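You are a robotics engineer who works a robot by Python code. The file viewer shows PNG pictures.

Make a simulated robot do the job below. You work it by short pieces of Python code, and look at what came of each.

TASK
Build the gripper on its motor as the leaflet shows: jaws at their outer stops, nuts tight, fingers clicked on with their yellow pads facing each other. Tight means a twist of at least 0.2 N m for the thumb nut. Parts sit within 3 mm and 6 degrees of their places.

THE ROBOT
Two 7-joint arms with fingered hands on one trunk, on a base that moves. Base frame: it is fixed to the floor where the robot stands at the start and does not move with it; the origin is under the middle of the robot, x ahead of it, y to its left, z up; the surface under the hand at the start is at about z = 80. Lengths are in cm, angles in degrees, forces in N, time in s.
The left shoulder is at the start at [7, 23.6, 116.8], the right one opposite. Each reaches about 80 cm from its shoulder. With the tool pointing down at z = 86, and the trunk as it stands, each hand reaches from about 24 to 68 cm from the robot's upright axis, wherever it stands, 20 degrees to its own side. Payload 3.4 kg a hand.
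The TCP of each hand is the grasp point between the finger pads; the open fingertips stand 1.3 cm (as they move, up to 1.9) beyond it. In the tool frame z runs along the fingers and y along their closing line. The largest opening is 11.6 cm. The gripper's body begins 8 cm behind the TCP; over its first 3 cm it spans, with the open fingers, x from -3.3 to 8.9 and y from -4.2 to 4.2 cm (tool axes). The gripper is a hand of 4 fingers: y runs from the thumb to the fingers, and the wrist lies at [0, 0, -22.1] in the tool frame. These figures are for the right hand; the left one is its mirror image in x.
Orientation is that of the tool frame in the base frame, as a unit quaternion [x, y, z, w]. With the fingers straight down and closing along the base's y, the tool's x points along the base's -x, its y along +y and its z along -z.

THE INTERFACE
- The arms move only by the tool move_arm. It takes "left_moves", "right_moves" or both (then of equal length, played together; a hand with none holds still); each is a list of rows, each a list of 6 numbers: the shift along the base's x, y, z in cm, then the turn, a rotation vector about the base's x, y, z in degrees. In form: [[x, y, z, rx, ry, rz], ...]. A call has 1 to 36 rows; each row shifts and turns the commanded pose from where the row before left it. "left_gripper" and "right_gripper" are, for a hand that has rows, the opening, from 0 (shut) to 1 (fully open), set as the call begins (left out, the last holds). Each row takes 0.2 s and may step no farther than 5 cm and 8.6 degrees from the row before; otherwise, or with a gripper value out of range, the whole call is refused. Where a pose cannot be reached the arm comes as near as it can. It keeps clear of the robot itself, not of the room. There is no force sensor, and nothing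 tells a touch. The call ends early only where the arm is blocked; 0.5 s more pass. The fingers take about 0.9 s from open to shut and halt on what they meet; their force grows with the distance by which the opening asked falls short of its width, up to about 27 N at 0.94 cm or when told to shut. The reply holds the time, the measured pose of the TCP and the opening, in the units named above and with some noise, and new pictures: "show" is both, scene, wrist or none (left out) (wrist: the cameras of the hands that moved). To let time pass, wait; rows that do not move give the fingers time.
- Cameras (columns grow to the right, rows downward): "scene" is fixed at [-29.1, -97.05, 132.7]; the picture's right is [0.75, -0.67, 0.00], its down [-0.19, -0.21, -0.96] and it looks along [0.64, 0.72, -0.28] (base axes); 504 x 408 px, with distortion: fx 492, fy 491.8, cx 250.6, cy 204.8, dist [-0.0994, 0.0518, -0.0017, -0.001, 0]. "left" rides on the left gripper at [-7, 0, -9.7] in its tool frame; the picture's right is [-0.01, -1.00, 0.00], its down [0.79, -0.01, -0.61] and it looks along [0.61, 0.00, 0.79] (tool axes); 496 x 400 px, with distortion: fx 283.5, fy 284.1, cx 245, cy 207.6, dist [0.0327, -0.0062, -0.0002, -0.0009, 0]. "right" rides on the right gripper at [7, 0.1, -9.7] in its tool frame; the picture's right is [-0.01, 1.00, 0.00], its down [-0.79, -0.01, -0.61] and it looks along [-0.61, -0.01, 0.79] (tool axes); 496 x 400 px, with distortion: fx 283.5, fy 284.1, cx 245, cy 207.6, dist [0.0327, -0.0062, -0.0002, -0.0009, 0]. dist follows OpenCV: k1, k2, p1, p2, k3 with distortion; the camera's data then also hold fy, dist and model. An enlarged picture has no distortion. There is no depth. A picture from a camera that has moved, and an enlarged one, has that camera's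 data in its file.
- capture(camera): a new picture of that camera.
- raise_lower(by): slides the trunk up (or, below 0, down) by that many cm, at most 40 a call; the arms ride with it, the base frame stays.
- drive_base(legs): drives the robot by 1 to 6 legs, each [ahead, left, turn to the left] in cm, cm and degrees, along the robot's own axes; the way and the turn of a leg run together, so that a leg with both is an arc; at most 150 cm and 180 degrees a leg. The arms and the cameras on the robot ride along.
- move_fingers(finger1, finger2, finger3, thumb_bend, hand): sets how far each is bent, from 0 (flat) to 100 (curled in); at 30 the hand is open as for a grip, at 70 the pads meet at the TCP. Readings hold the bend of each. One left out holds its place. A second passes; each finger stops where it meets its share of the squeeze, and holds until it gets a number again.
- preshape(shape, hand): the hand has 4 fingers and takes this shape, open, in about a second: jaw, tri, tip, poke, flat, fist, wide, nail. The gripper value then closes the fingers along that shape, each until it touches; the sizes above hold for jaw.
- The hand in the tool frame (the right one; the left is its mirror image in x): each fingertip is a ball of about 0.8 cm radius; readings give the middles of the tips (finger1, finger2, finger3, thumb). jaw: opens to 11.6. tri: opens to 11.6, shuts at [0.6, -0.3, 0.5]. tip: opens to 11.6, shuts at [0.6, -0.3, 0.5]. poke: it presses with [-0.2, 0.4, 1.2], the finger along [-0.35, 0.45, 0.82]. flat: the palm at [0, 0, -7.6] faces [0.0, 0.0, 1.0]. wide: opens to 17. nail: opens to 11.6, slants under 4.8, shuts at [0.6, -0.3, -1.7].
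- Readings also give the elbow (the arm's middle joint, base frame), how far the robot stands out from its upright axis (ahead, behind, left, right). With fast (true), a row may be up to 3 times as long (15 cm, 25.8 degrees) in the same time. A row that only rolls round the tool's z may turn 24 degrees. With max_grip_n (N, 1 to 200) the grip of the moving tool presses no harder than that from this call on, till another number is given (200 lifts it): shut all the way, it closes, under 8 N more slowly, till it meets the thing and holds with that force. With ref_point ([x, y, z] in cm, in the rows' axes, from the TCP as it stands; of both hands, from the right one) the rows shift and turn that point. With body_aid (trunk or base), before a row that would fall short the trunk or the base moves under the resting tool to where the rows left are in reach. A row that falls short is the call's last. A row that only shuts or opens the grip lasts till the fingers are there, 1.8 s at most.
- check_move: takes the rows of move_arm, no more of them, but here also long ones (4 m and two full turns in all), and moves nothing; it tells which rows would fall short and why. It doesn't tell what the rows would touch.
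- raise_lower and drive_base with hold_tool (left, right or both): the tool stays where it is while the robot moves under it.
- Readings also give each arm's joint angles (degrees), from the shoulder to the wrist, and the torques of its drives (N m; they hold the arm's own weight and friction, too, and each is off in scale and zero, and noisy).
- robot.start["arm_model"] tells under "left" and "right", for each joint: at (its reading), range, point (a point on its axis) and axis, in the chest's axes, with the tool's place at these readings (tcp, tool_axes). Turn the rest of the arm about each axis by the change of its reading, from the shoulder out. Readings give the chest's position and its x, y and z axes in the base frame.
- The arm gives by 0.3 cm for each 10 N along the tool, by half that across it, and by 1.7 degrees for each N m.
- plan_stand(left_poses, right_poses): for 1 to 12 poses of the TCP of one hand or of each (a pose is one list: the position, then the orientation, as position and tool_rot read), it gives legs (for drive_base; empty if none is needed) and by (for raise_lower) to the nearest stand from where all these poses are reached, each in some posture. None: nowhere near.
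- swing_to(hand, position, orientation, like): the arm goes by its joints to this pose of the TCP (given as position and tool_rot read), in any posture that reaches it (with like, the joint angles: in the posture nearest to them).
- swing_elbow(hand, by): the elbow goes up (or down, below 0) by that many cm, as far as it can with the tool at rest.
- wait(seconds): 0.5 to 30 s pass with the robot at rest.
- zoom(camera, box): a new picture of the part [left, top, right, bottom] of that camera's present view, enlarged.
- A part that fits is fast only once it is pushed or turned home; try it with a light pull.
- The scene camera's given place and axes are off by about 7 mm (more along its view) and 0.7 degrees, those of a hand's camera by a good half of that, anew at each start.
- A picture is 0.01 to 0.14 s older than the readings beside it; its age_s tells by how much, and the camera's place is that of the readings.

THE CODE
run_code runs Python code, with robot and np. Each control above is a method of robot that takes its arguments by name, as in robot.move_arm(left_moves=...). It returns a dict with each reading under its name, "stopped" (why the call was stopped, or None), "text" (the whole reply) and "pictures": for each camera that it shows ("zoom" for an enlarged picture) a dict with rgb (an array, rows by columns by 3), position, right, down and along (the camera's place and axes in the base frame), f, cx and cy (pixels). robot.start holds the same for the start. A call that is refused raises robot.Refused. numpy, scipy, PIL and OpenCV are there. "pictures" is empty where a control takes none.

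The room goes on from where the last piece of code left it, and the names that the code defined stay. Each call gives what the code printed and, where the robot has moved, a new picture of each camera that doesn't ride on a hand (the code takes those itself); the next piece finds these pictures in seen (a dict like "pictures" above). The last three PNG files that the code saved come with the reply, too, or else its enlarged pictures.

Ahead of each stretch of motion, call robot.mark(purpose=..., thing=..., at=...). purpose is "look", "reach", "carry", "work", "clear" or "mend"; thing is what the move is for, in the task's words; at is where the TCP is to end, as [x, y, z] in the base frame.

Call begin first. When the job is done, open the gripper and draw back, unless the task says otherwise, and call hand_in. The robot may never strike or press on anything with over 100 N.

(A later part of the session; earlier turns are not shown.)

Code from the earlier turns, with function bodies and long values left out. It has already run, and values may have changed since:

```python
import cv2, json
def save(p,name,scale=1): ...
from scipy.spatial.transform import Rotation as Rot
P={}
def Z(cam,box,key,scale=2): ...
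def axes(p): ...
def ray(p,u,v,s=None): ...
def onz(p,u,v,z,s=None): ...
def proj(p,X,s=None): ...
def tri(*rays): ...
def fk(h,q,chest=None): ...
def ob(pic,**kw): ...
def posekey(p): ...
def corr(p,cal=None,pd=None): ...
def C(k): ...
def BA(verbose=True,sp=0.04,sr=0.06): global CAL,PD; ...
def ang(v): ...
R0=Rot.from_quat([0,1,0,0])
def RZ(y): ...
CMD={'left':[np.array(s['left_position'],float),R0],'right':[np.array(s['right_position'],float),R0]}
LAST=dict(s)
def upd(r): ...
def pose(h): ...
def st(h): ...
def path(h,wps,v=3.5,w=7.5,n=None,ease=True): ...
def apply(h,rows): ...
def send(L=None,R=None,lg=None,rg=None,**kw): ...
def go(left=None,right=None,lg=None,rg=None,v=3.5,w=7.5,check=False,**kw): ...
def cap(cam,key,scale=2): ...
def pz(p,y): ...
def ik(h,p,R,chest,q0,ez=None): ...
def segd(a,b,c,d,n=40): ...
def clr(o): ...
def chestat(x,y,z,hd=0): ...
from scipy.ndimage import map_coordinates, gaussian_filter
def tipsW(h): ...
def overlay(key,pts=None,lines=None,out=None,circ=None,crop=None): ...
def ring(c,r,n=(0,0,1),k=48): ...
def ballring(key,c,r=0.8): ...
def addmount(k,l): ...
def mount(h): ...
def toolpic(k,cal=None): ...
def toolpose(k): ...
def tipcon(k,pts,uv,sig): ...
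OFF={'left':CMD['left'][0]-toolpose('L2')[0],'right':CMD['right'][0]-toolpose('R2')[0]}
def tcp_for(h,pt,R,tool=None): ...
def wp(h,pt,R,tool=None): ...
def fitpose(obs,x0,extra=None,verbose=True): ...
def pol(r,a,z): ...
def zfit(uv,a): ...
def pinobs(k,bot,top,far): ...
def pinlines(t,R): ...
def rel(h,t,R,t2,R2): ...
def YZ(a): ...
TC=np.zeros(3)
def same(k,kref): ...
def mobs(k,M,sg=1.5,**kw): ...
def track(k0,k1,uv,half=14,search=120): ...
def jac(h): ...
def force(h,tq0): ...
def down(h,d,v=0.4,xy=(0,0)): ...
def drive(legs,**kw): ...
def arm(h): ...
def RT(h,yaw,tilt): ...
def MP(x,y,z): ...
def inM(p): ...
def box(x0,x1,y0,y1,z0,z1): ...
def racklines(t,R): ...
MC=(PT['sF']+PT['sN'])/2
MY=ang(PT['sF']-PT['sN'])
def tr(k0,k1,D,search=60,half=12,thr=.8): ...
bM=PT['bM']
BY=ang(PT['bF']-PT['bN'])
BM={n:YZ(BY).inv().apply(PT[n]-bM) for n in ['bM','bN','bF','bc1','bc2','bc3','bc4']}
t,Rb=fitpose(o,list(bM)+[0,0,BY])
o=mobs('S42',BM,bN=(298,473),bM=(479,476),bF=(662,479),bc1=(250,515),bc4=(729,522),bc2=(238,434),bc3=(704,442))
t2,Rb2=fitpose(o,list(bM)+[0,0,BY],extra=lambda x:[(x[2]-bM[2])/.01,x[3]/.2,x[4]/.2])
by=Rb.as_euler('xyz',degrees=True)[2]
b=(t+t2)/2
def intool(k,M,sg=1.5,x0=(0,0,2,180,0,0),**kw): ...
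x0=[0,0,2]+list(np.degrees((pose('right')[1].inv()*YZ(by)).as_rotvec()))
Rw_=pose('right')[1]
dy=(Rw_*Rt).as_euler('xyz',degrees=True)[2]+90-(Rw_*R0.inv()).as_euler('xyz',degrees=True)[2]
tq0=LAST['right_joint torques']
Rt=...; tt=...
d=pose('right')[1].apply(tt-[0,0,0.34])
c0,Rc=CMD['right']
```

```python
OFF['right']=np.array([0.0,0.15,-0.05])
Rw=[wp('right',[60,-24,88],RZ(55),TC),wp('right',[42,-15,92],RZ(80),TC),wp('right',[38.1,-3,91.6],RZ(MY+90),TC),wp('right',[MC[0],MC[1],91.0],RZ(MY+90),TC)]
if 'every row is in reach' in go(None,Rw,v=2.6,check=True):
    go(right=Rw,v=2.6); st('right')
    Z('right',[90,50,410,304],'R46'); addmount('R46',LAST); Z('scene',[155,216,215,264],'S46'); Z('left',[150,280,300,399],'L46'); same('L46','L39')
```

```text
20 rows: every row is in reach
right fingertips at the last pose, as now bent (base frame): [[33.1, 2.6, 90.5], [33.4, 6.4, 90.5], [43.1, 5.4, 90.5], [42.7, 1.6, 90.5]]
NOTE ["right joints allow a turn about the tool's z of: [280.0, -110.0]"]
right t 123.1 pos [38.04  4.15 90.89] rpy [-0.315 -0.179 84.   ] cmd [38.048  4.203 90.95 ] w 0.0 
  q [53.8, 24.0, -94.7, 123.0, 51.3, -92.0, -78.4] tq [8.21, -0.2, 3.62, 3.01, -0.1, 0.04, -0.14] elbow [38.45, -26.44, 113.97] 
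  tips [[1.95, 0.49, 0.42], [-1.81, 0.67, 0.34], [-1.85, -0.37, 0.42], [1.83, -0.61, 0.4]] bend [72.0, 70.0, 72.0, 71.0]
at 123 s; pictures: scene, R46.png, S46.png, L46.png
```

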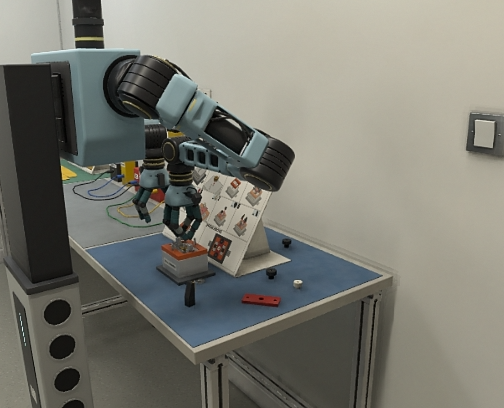

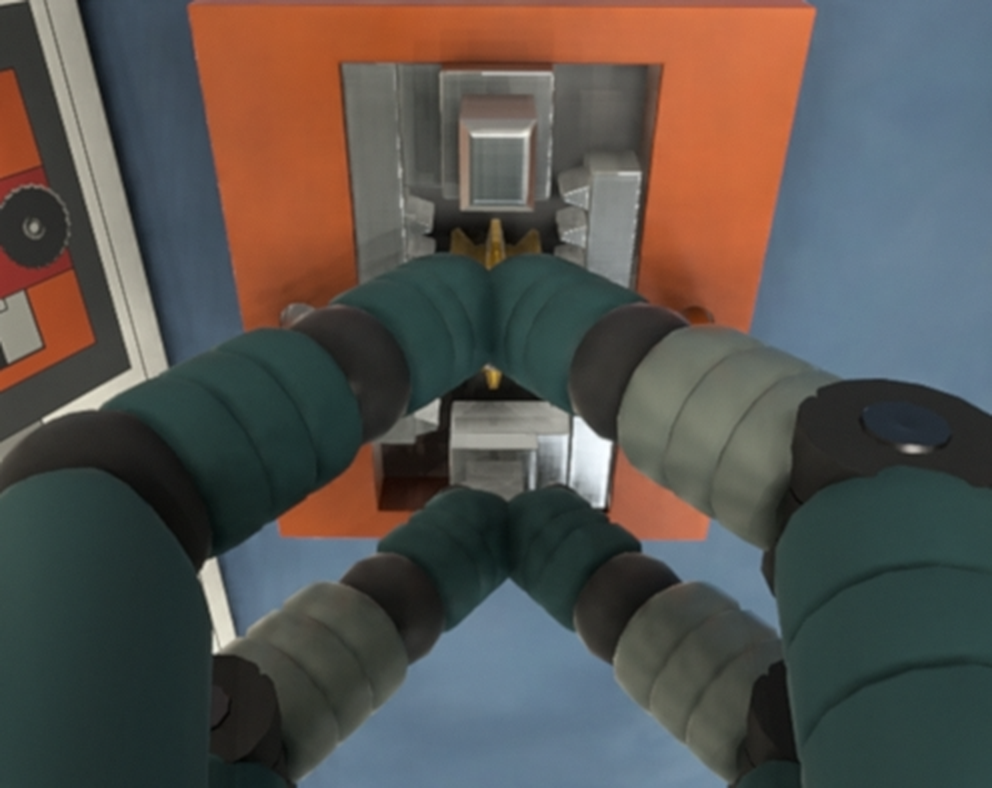

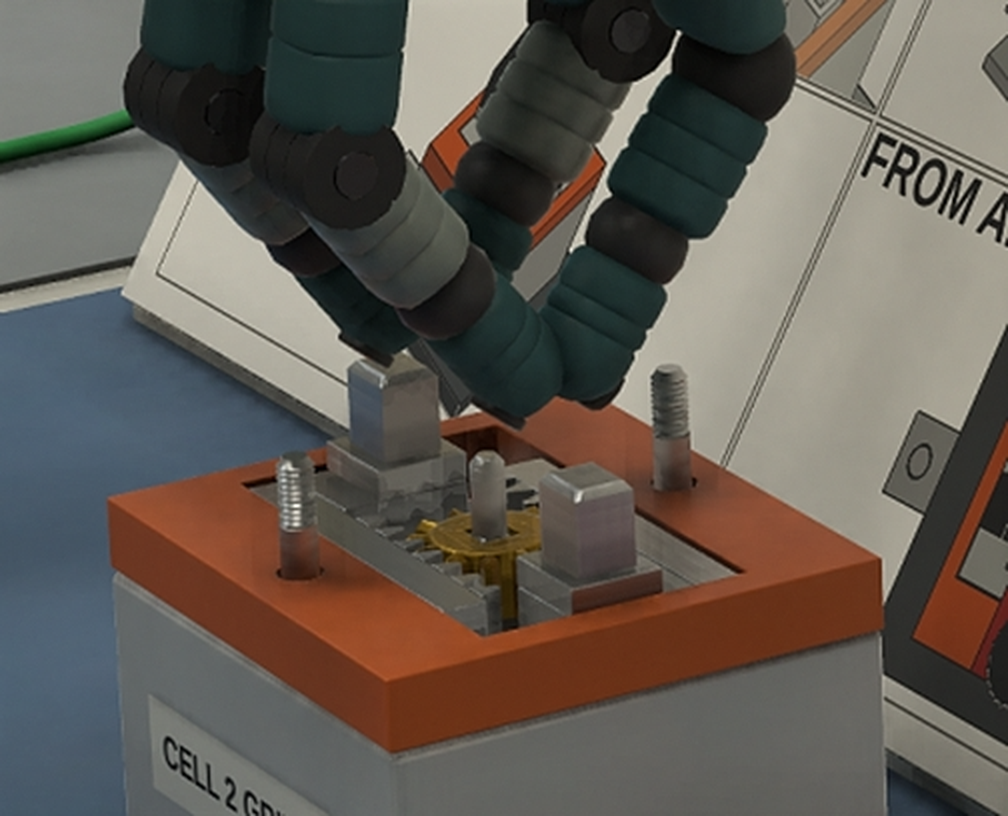

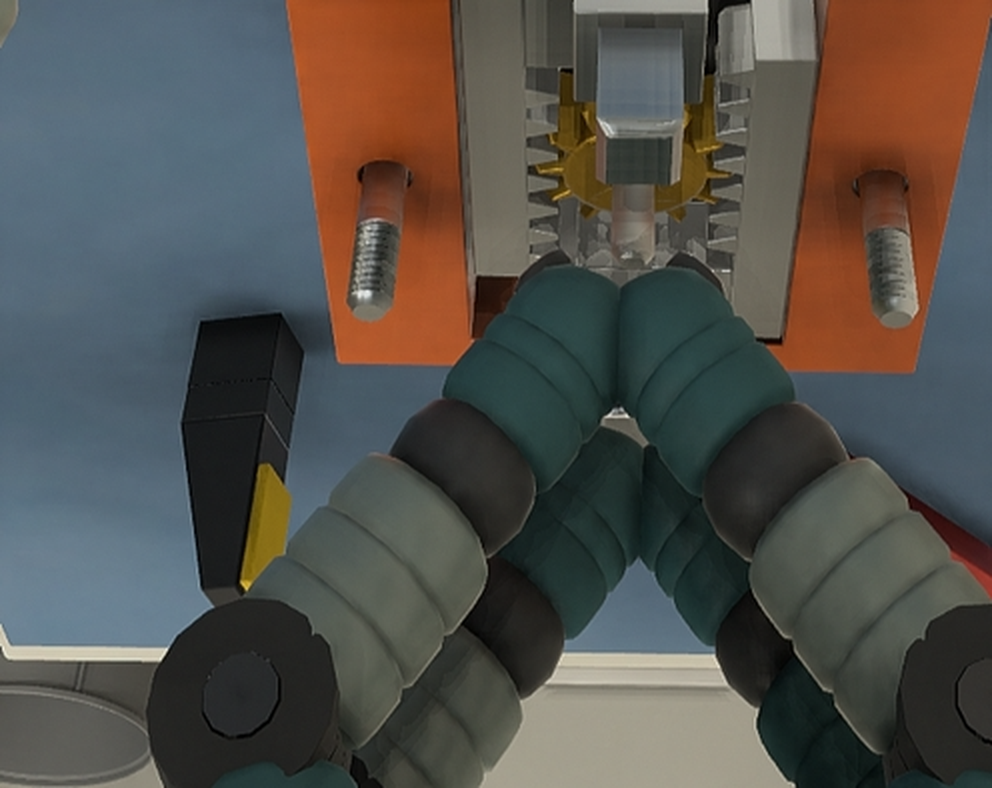

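```python
tt,Rt=intool('R45',BM,x0=x0,bN=(731,443),bM=(498,444),bF=(264,447)); print('bar top in tool at the last grip',tt)
Z('scene',[232,277,292,325],'S47'); Z('scene',[240,255,320,320],'S47b')
```

```text
rms 0.19 sd [0.034 0.021 0.048 2.066 0.715 0.613]
bar top in tool at the last grip [-0.168  0.022  0.556]
at 123 s; pictures: S47.png, S47b.png
```

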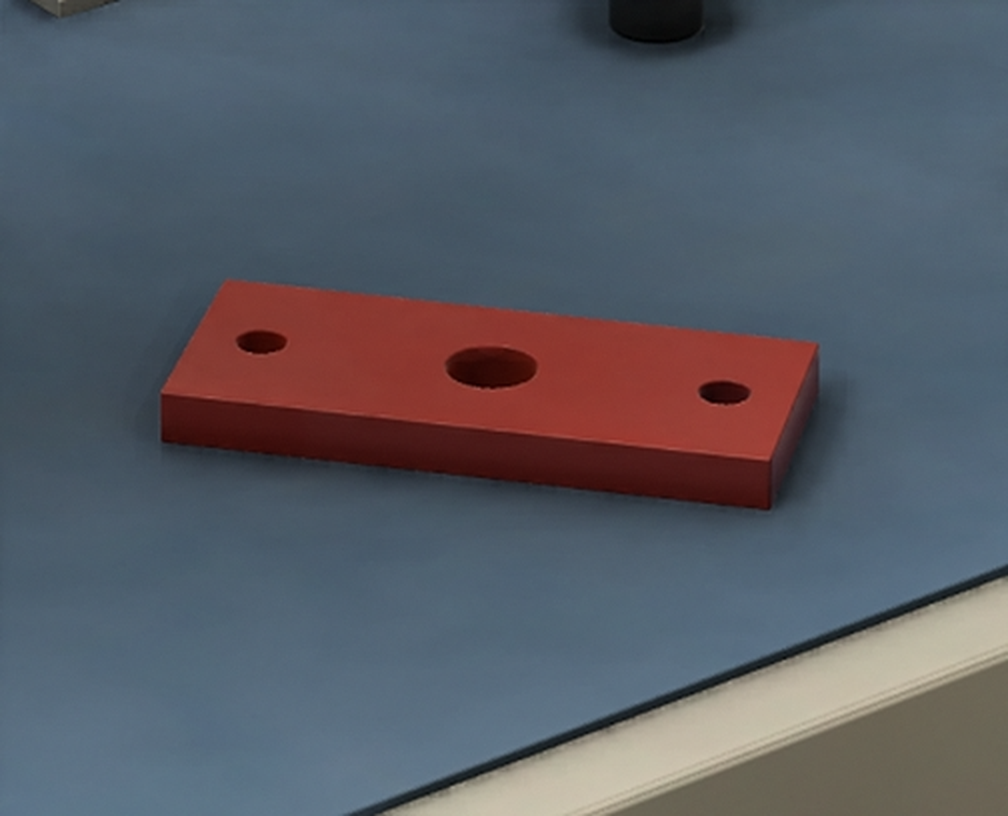

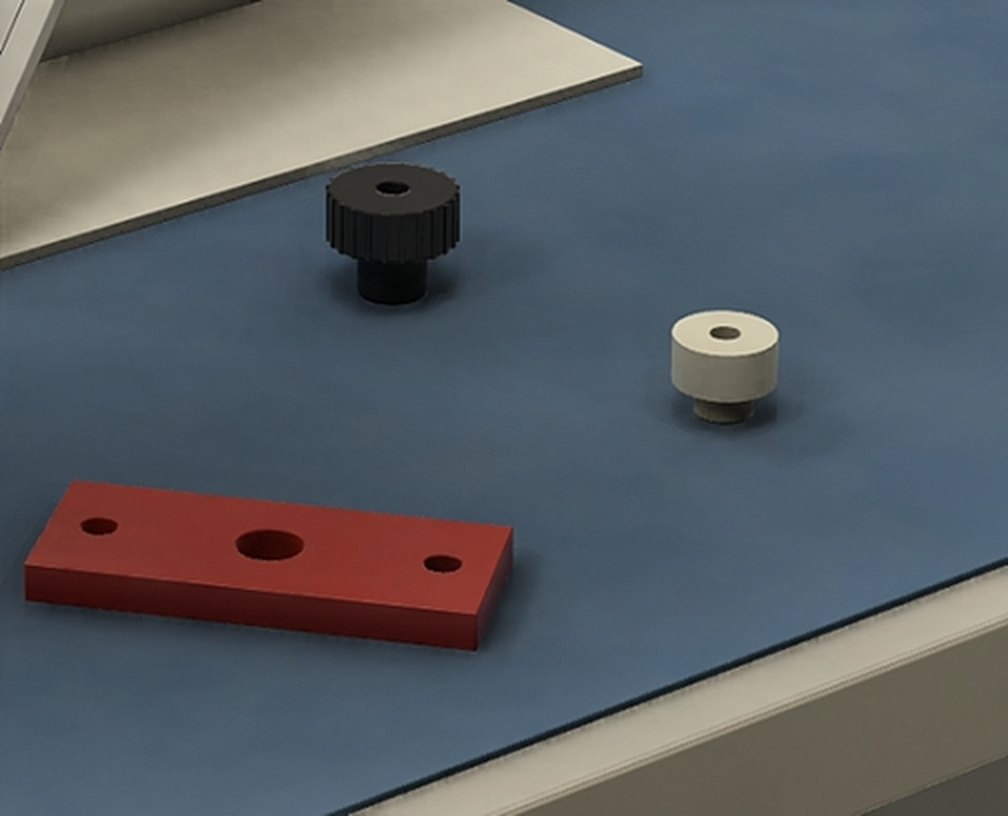

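```python
o=mobs('S47',BM,bN=(261,342),bM=(491,367),bF=(724,392),bc1=(161,392),bc4=(771,459),bc2=(228,279),bc3=(818,344))
b,Rb=fitpose(o,[41,-22,80.7,0,0,-55],extra=lambda x:[(x[2]-bM[2])/.01,x[3]/.2,x[4]/.2]); by=Rb.as_euler('xyz',degrees=True)[2]; print(b,by)
Rr=RT('right',by+90,6)
robot.mark(purpose='mend',thing='red bar',at=tcp_for('right',[b[0],b[1],80.6],Rr).tolist())
Rw=[(CMD['right'][0]+[0,-1,2.0],CMD['right'][1]),wp('right',[39.5,-12,92.5],RZ(65),TC),wp('right',[b[0],b[1],87],Rr),wp('right',[b[0],b[1],82.4],Rr)]
if 'every row is in reach' in go(None,Rw,check=True):
    go(right=Rw,rg=0.86,v=3,max_grip_n=200); st('right')
    Z('right',[90,20,410,274],'R48'); addmount('R48',LAST)
```

```text
rms 0.48 sd [0.019 0.02  0.01  0.171 0.159 0.274]
[ 41.373 -22.064  80.736] -56.0355384919341
12 rows: every row is in reach
right fingertips at the last pose, as now bent (base frame): [[41.2, -21.7, 82.5], [44.2, -19.4, 82.9], [44.7, -20.2, 82.9], [41.8, -22.6, 82.5]]
NOTE ["right joints allow a turn about the tool's z of: [250.0, -110.0]"]
right t 126.8 pos [ 43.02 -21.02  83.11] rpy [-0.313 -6.138 33.91 ] cmd [ 42.897 -20.887  83.046] w 9.99 
  q [44.6, 71.5, -91.1, 120.4, 48.6, -55.8, -67.1] tq [7.01, 5.47, 3.37, 3.28, -0.04, -0.02, -0.08] elbow [24.21, -42.03, 121.38] 
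  tips [[1.91, 5.78, 0.5], [-1.87, 5.8, 0.48], [-1.87, -5.81, 0.49], [1.83, -5.76, 0.49]] bend [36.0, 36.0, 36.0, 36.0]
at 127 s; pictures: scene, R48.png
```

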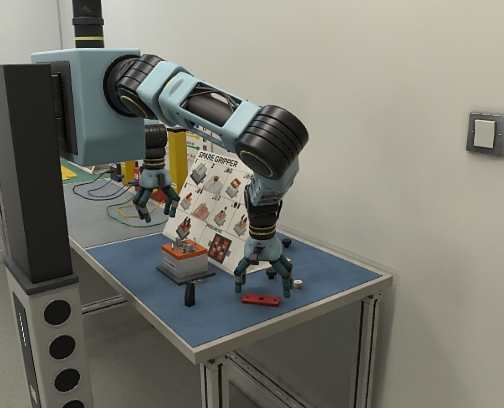

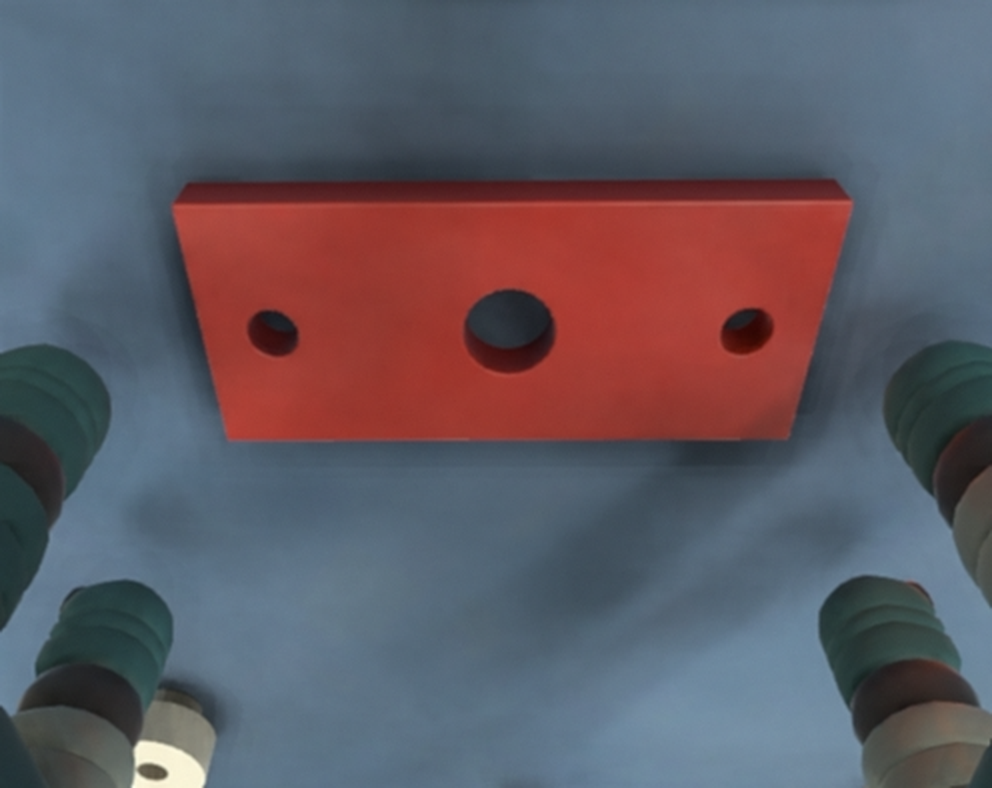

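```python
x0=[1.9,0,2]+list(np.degrees((pose('right')[1].inv()*YZ(by)).as_rotvec()))
tt,Rt=intool('R48',BM,x0=x0,bN=(747,331),bM=(510,331),bF=(273,333),bc1=(853,201),bc2=(789,438),bc3=(229,440),bc4=(173,205))
Rw_=pose('right')[1]; print(tt,(Rw_*Rt).as_euler('xyz',degrees=True))
d=Rw_.apply(tt-[1.9,0,0.5])+[0,0,-0.15]; print(d)
tq0=LAST['right_joint torques']; c0,Rc=CMD['right']
go(right=[(c0+[d[0],d[1],d[2]*0.3],Rc),(c0+d,Rc)],v=0.45,rg=9.15/11.6); st('right'); print(force('right',tq0))
Z('right',[90,20,410,274],'R49'); addmount('R49',LAST); Z('scene',[228,272,298,328],'S49')
BA49=tr('R48','R49',dict(bN=(747,331),bM=(510,331),bF=(273,333)),search=120,half=22); print(BA49)
tt,Rt=intool('R49',BM,x0=x0,**BA49); print(tt)
```

```text
rms 0.53 sd [0.011 0.013 0.025 0.613 0.371 0.947]
[2.191 0.207 2.146] [ -0.752   0.101 -56.048]
[-0.204  0.101 -1.819]
NOTE ["right joints allow a turn about the tool's z of: [250.0, -110.0]"]
right t 128.3 pos [ 42.74 -20.89  81.51] rpy [-0.313 -6.138 33.91 ] cmd [ 42.692 -20.786  81.227] w 9.14 
  q [42.9, 69.9, -91.8, 118.0, 46.6, -54.0, -66.3] tq [6.28, 4.86, 2.58, 2.47, 0.03, 0.12, -0.12] elbow [24.57, -41.63, 120.71] 
  tips [[1.88, 5.39, 0.53], [-1.94, 5.36, 0.53], [-1.88, -5.32, 0.52], [1.92, -5.5, 0.51]] bend [39.0, 39.0, 39.0, 38.0]
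[-1.261 -0.774  5.705]
{'bN': (np.float64(751.0), np.float64(408.0)), 'bM': (np.float64(496.0), np.float64(408.0)), 'bF': (np.float64(238.0), np.float64(410.0))}
rms 0.18 sd [0.023 0.019 0.044 1.592 0.723 0.654]
[ 1.773 -0.01   0.63 ]
at 128 s; pictures: scene, R49.png, S49.png
```

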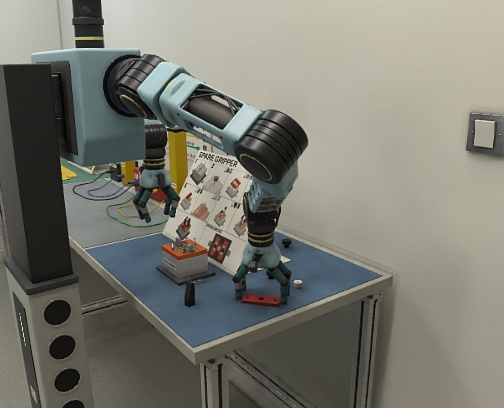

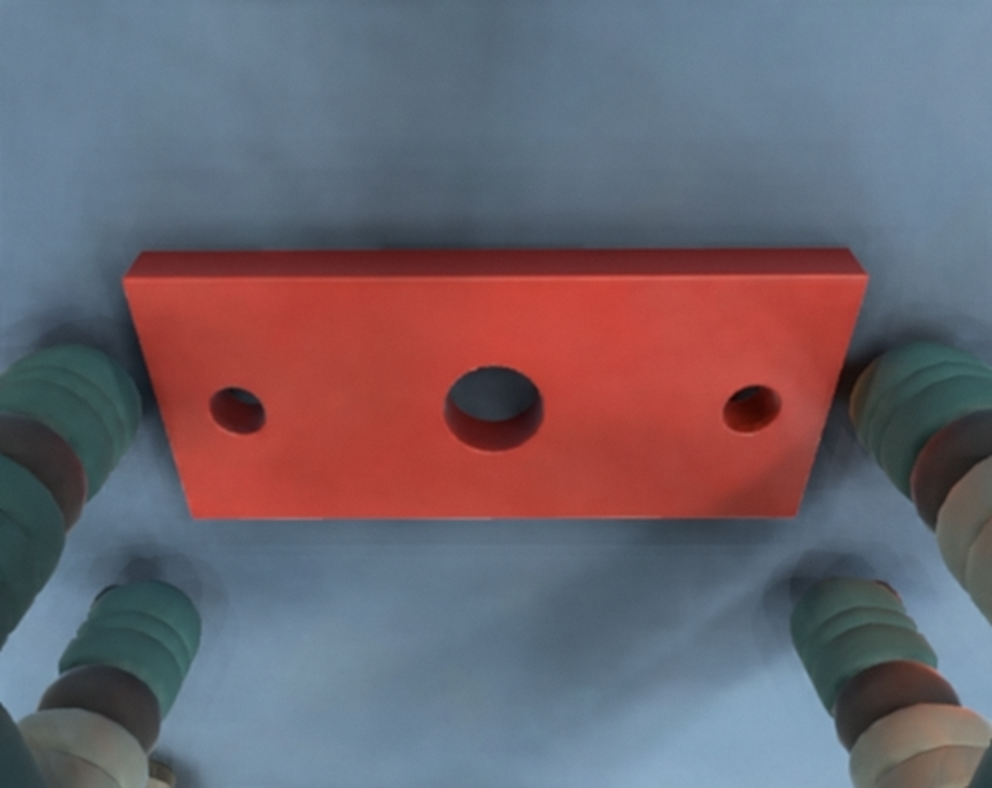

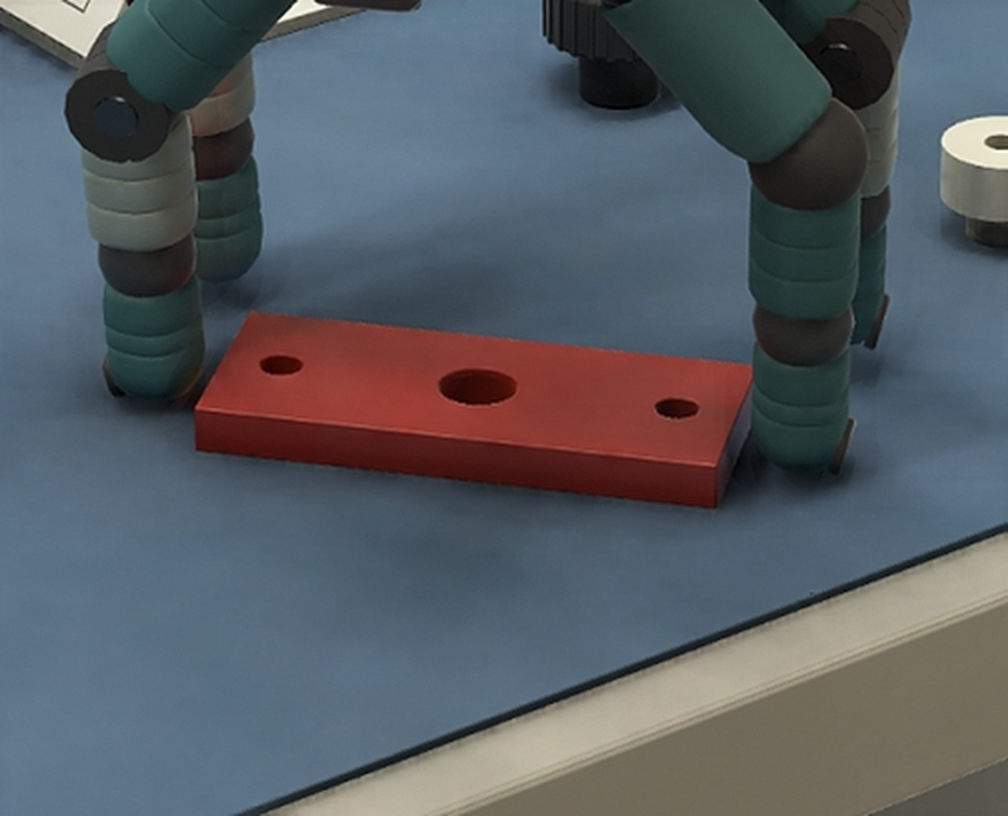

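```python
p,Rw_=pose('right'); pinch=p+Rw_.apply([1.9,0,0.5])
dR=(RT('right',by+90,0.7))*CMD['right'][1].inv()
w1=rel('right',pinch,Rot.identity(),pinch+Rw_.apply([-0.1,0,0])*[1,1,0]+[0,0,0.0],dR)
send(R=np.vstack([[[0,0,0.15,0,0,0]],path('right',[(w1[0]+[0,0,0.15],w1[1])],n=2)-[[0,0,0.075,0,0,0]]*2,[[0,0,-0.15,0,0,0]]])); print(CMD['right'][0]-w1[0]); st('right'); print(force('right',tq0))
Z('right',[90,20,410,274],'R50'); addmount('R50',LAST)
B50=tr('R49','R50',BA49,search=60,half=22); tt,Rt=intool('R50',BM,x0=x0,**B50); print('before',tt)
```

```text
NOTE ["right joints allow a turn about the tool's z of: [250.0, -110.0]"]
[0. 0. 0.]
right t 129.3 pos [ 42.86 -20.7   81.31] rpy [-0.192 -1.02  33.971] cmd [ 42.822 -20.699  81.054] w 9.14 
  q [44.5, 66.0, -91.5, 115.3, 50.6, -60.4, -67.7] tq [7.12, 3.84, 2.6, 2.51, 0.07, 0.07, -0.14] elbow [26.13, -40.89, 119.3] 
  tips [[1.88, 5.39, 0.53], [-1.94, 5.36, 0.53], [-1.88, -5.32, 0.52], [1.92, -5.5, 0.51]] bend [39.0, 39.0, 39.0, 38.0]
[-2.558 -1.957  6.648]
rms 0.51 sd [0.023 0.019 0.043 1.546 0.717 0.639]
before [ 1.903 -0.08   0.539]
at 129 s; pictures: scene, R50.png
```

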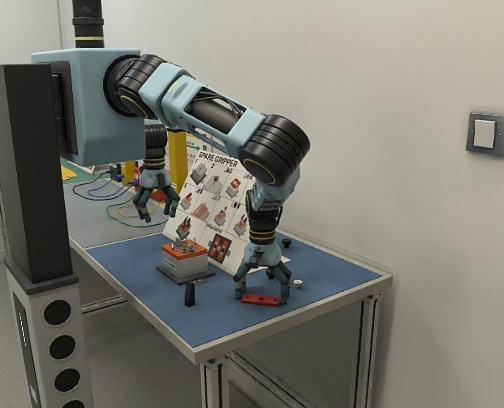

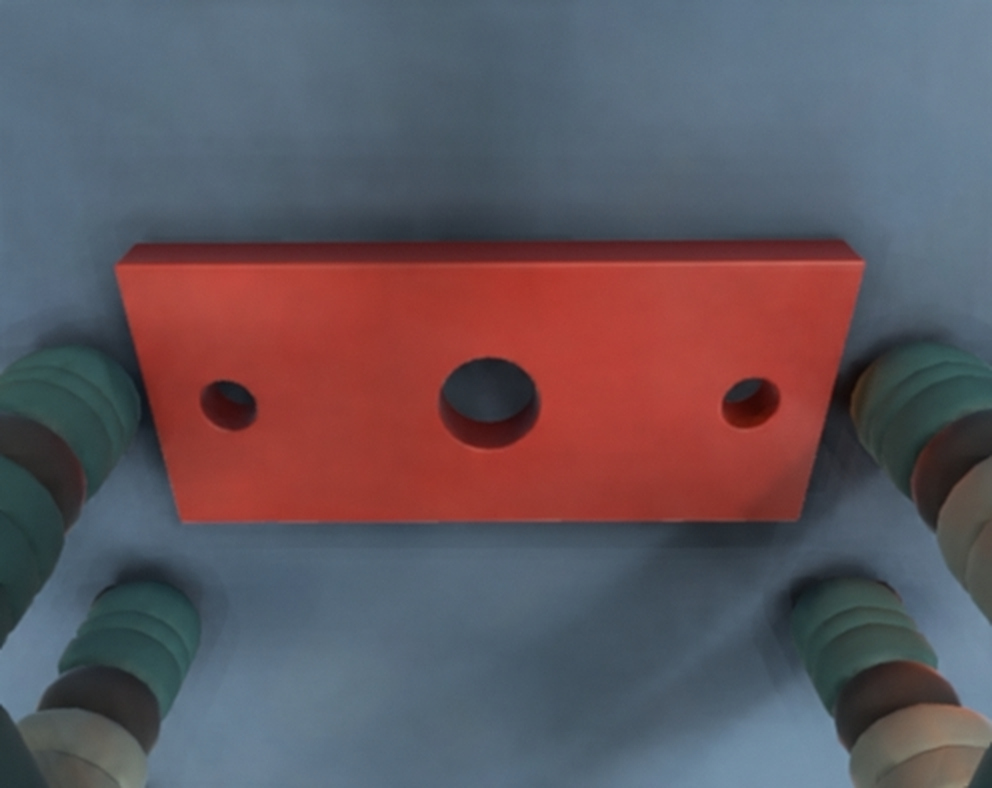

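```python
tq1=LAST['right_joint torques']
send(R=[[0,0,-0.13,0,0,0],[0,0,-0.13,0,0,0]]); st('right'); print(force('right',tq1))
Z('right',[90,20,410,274],'R51'); addmount('R51',LAST)
B51=tr('R50','R51',B50,search=40,half=22); tt,Rt=intool('R51',BM,x0=x0,**B51); print('now',tt)
print(tr('R50','R51',dict(a=(110,370),b=(880,370),c=(180,600),d=(815,600)),search=20,half=14,thr=.5))
Z('scene',[232,280,292,328],'S51')
```

```text
NOTE ["right joints allow a turn about the tool's z of: [250.0, -110.0]"]
right t 130.0 pos [ 42.84 -20.7   81.28] rpy [-0.047 -0.944 33.717] cmd [ 42.822 -20.699  80.794] w 9.14 
  q [44.5, 65.9, -91.5, 115.1, 50.8, -60.4, -67.8] tq [4.82, 3.88, 1.12, 1.64, 0.0, 0.06, -0.24] elbow [26.09, -40.85, 119.73] 
  tips [[1.86, 5.28, 0.4], [-1.94, 5.36, 0.53], [-1.88, -5.32, 0.52], [1.83, -5.42, 0.54]] bend [39.0, 39.0, 39.0, 38.0]
[0.686 0.042 6.668]
rms 0.4 sd [0.023 0.019 0.043 1.546 0.715 0.636]
now [ 1.888 -0.123  0.529]
{'a': (np.float64(107.0), np.float64(374.0)), 'b': (np.float64(878.0), np.float64(372.0)), 'c': (np.float64(180.0), np.float64(600.0)), 'd': (np.float64(816.0), np.float64(600.0))}
at 130 s; pictures: scene, R51.png, S51.png
```

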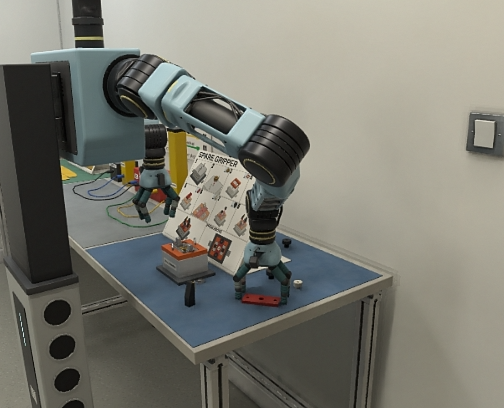

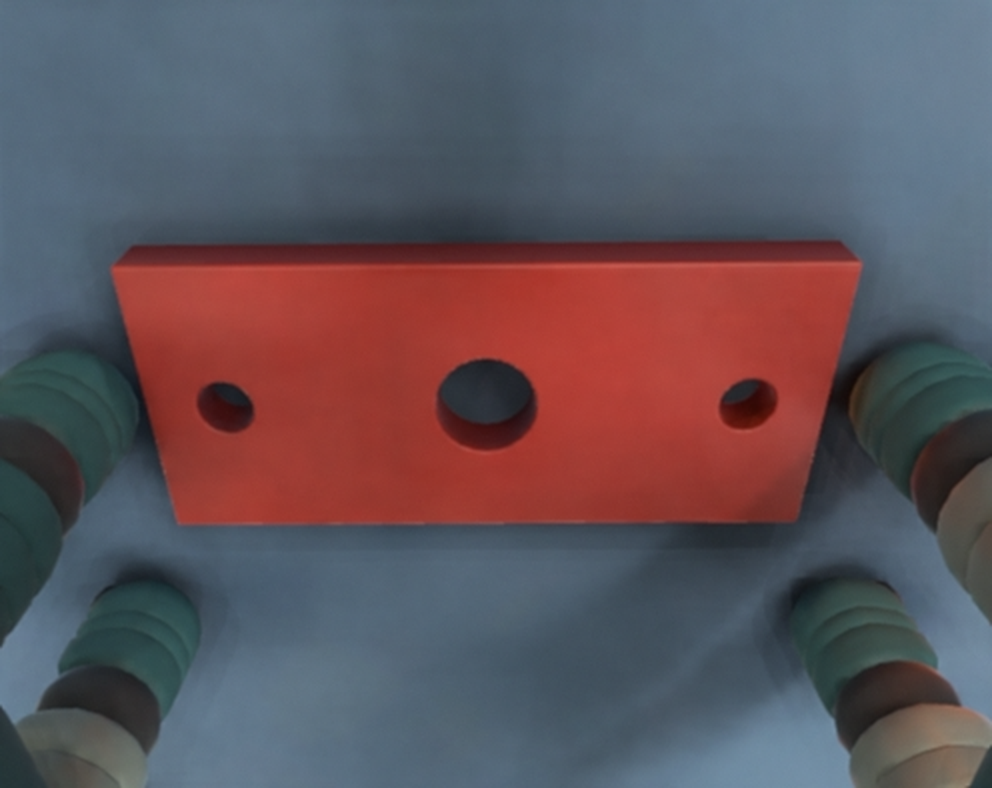

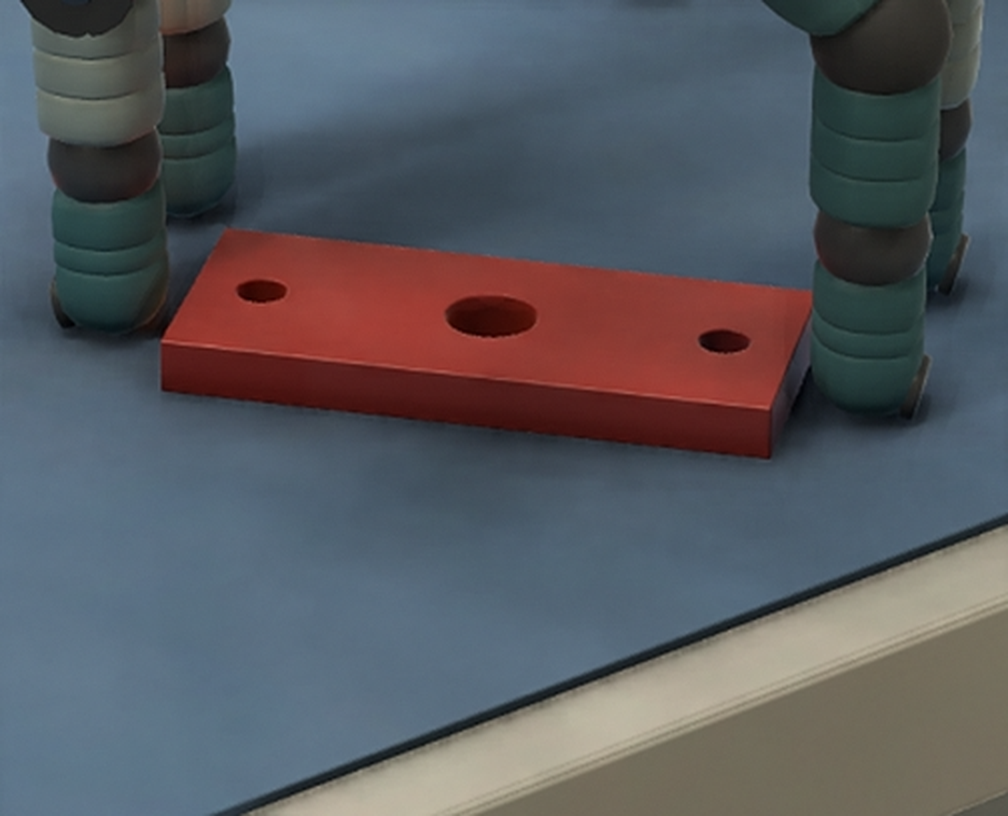

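```python
send(R=[[0,0,0.17,0,0,0],[0,0,0.17,0,0,0]])
r=upd(robot.move_fingers(finger1=43.5,thumb_bend=43.5,hand='right')); print(LAST['right_fingertips'],LAST['right_bend'])
def barlook(key,prev,B):
    Z('right',[90,20,410,274],key); B2=tr(prev,key,B,search=40,half=22,thr=.6); tt,Rt=intool(key,BM,x0=x0,**B2); print(key,LAST['t'],tt,B2,LAST['right_fingertips']); return B2
B52=barlook('R52','R51',B51)
send(R=[[0,0,0.3,0,0,0],[0,0,0.5,0,0,0],[0,0,0.5,0,0,0]]); B53=barlook('R53','R52',B52)
upd(robot.wait(seconds=1.5)); B54=barlook('R54','R53',B53)
Z('scene',[232,277,292,325],'S54')
```

```text
NOTE ["right joints allow a turn about the tool's z of: [250.0, -110.0]"]
[[1.93, 5.27, 0.41], [-1.94, 5.36, 0.53], [-1.88, -5.32, 0.52], [1.76, -4.63, 0.59]] [39.0, 39.0, 39.0, 40.0]
rms 0.4 sd [0.024 0.019 0.046 1.593 0.726 0.651]
R52 132.1 [1.785 0.303 0.648] {'bN': (np.float64(777.0), np.float64(407.0)), 'bM': (np.float64(521.0), np.float64(406.0)), 'bF': (np.float64(264.0), np.float64(409.0))} [[1.93, 5.27, 0.41], [-1.94, 5.36, 0.53], [-1.88, -5.32, 0.52], [1.76, -4.63, 0.59]]
NOTE ["right joints allow a turn about the tool's z of: [250.0, -110.0]"]
rms 0.64 sd [0.024 0.02  0.045 1.64  0.744 0.637]
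R53 133.5 [1.676 0.387 0.76 ] {'bN': (np.float64(784.0), np.float64(409.0)), 'bM': (np.float64(527.0), np.float64(409.0)), 'bF': (np.float64(277.0), np.float64(415.0))} [[1.93, 5.27, 0.41], [-1.94, 5.36, 0.53], [-1.88, -5.32, 0.52], [1.5, -4.5, 0.66]]
rms 0.75 sd [0.024 0.02  0.045 1.64  0.748 0.635]
R54 135.0 [1.672 0.387 0.756] {'bN': (np.float64(784.0), np.float64(409.0)), 'bM': (np.float64(527.0), np.float64(409.0)), 'bF': (np.float64(277.0), np.float64(416.0))} [[1.93, 5.27, 0.41], [-1.94, 5.36, 0.53], [-1.88, -5.32, 0.52], [1.5, -4.5, 0.66]]
at 135 s; pictures: scene, R53.png, R54.png, S54.png
```

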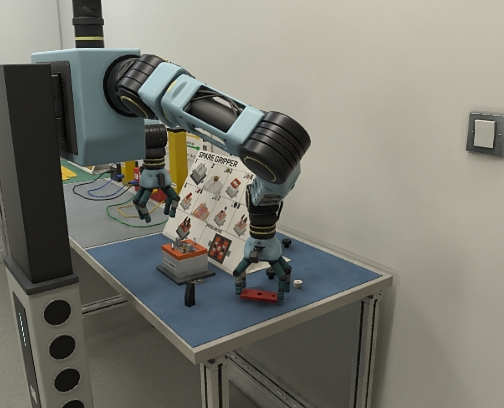

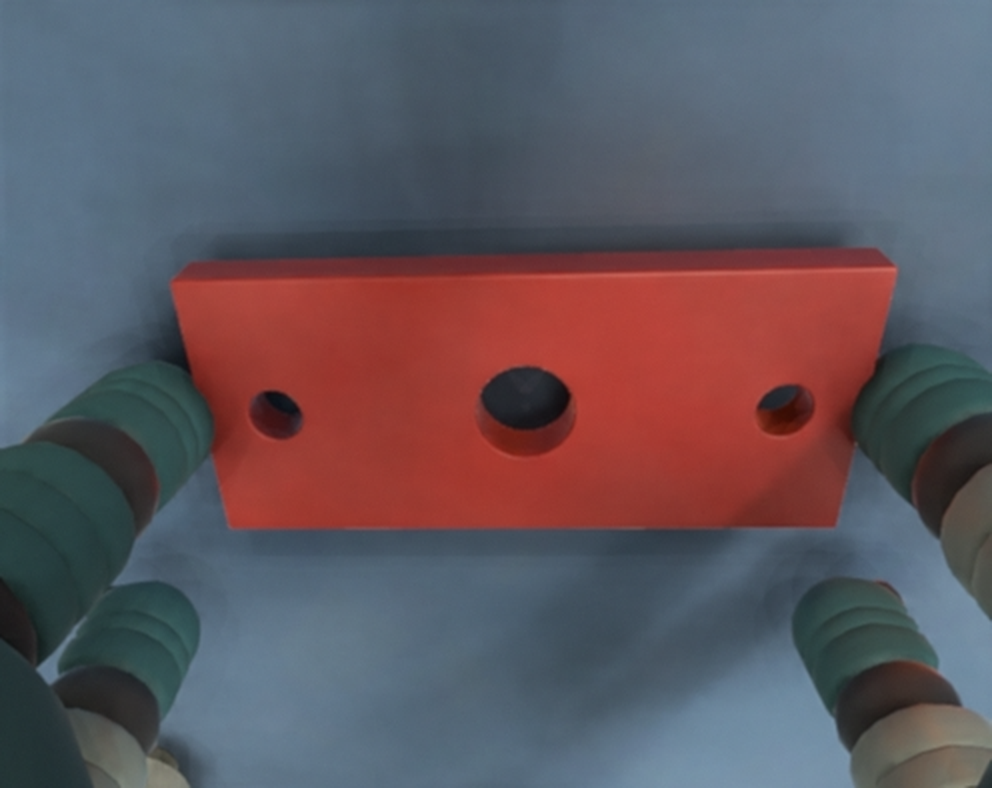

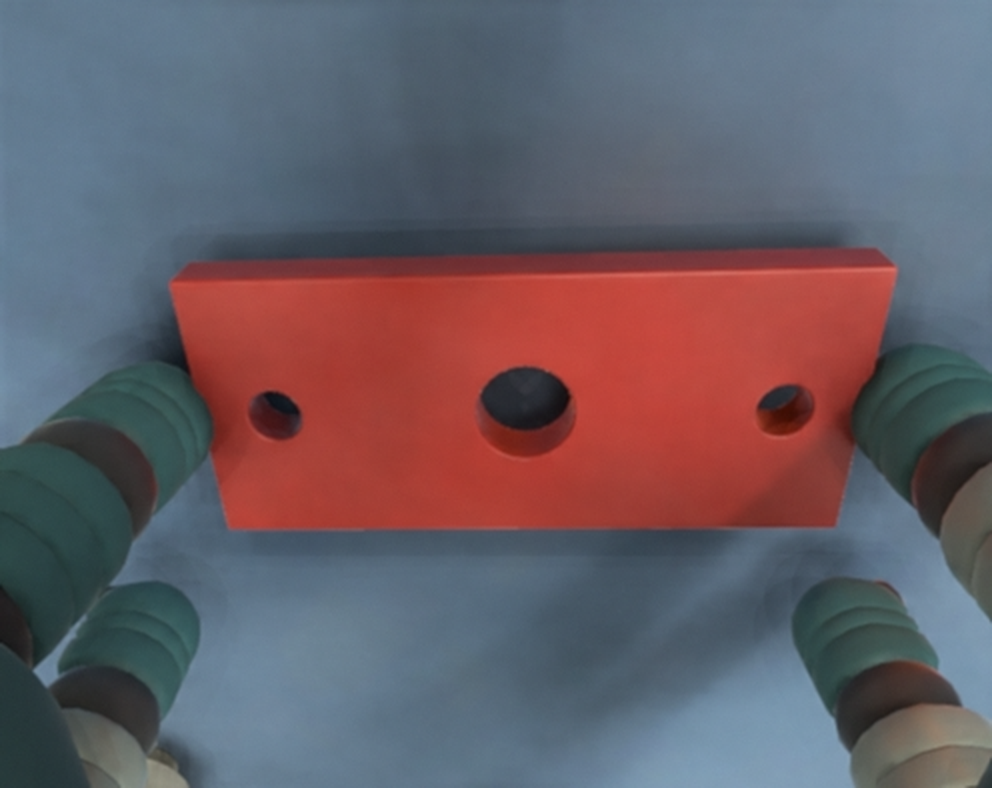

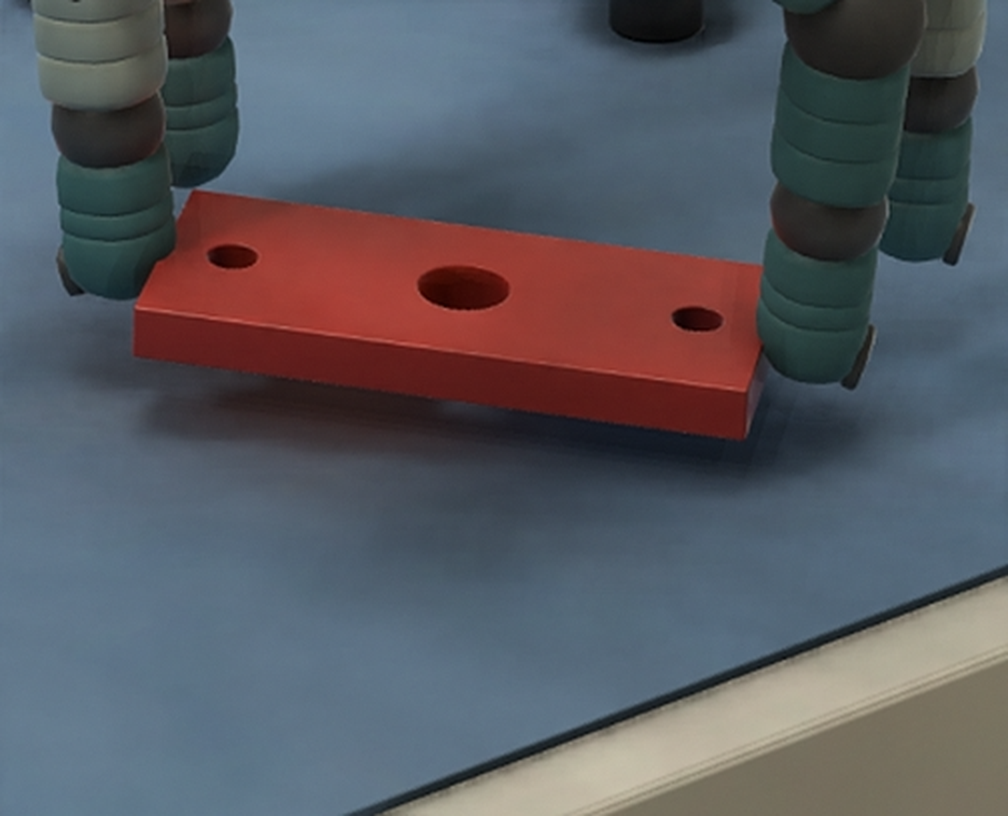

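```python
def subshift(k0,k1,uv,half=25):
    a=P[k0]['rgb'].astype(np.float32); b=P[k1]['rgb'].astype(np.float32); u,v=int(uv[0]/2),int(uv[1]/2)
    A=gaussian_filter(a[...,0],1.0)[v-half:v+half,u-half:u+half]; B=gaussian_filter(b[...,0],1.0)[v-half:v+half,u-half:u+half]
    w=np.eye(2,3,dtype=np.float32); cv2.findTransformECC(A,B,w,cv2.MOTION_TRANSLATION,(3,100,1e-6),None,1); return 2*w[:,2]
for uv in [(784,409),(527,409),(277,415),(880,265),(190,278),(830,520),(240,522)]: print(uv,subshift('R53','R54',uv,20))
tt,Rt=intool('R54',BM,x0=x0,bN=(785,409),bM=(526,411),bF=(275,415),bc1=(898,267),bc2=(836,526),bc3=(229,529),bc4=(171,283))
print(tt,(pose('right')[1]*Rt).as_euler('xyz',degrees=True),[tt+Rt.apply([x,0,0]) for x in (-4.28,4.28)])
```

```text
(784, 409) [-0.083 -0.047]
(527, 409) [-0.125  0.298]
(277, 415) [-0.598  0.712]
(880, 265) [-0.152 -0.138]
(190, 278) [-1.087  0.222]
(830, 520) [-0.254  0.06 ]
(240, 522) [-0.7   1.04]
rms 0.67 sd [0.012 0.013 0.022 0.611 0.322 0.889]
[1.693 0.38  0.683] [  0.8     2.317 -54.304] [array([1.819, 4.654, 0.488]), array([ 1.567, -3.894,  0.878])]
at 135 s; pictures: none, as the robot has not moved
```

```python
def hold_wp(h,tt,Rt,pos,Rpart):
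    """waypoint that puts a part held at (tt,Rt) in the tool frame at pos, Rpart"""
    R=Rpart*Rt.inv(); return (np.array(pos,float)-R.apply(tt)+OFF[h],R)
robot.mark(purpose='carry',thing='red bar',at=[38.3,5.8,88.6])
OFF['right']=np.array([0.0,0.08,0.0])
Rw=[hold_wp('right',tt,Rt,[39.8,-16,84.5],YZ(-32)),hold_wp('right',tt,Rt,[38.3,-10.5,90.0],YZ(-12)),hold_wp('right',tt,Rt,[38.1,-4,90.8],YZ(MY)),hold_wp('right',tt,Rt,[MC[0],MC[1],90.5],YZ(MY))]
if 'every row is in reach' in go(None,Rw,v=2.0,w=6,check=True):
    go(right=Rw[:2],v=2.0,w=6); print(LAST['right_gripper_width'],LAST['right_fingertips'])
    Z('right',[90,20,410,274],'R55'); B55=tr('R54','R55',B54,search=30,half=14,thr=.3); print(B55)
    px=P['R55']['rgb'][170,200].astype(int); print(px)
    if px[0]>1.6*px[1]:
        go(right=Rw[2:],v=2.0,w=6); st('right')
    Z('right',[90,20,410,274],'R56'); addmount('R56',LAST); Z('scene',[155,216,215,264],'S56'); Z('left',[150,280,300,399],'L56'); same('L56','L39')
```

```text
17 rows: every row is in reach
right fingertips at the last pose, as now bent (base frame): [[33.2, 4.4, 90.6], [33.7, 8.2, 90.5], [44.2, 6.7, 91.0], [43.0, 3.5, 90.8]]
NOTE ["right joints allow a turn about the tool's z of: [330.0, -110.0]"]
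8.33 [[1.93, 5.27, 0.41], [-1.94, 5.36, 0.53], [-1.88, -5.32, 0.52], [1.5, -4.5, 0.66]]
{'bN': (np.float64(782.0), np.float64(414.0)), 'bM': (np.float64(526.0), np.float64(437.0)), 'bF': (np.float64(277.0), np.float64(434.0))}
[180  66  57]
NOTE ["right joints allow a turn about the tool's z of: [280.0, -110.0]"]
right t 140.6 pos [38.76  5.68 91.31] rpy [-2.836 -0.112 82.213] cmd [38.619  5.763 91.204] w 8.33 
  q [53.3, 20.3, -94.1, 121.2, 49.0, -94.2, -75.5] tq [8.42, -0.71, 4.01, 4.09, -0.09, 0.03, -0.12] elbow [38.9, -24.72, 113.33] 
  tips [[1.93, 5.27, 0.41], [-1.94, 5.36, 0.53], [-1.88, -5.32, 0.52], [1.5, -4.5, 0.66]] bend [39.0, 39.0, 39.0, 37.0]
at 141 s; pictures: scene, R56.png, S56.png, L56.png
```

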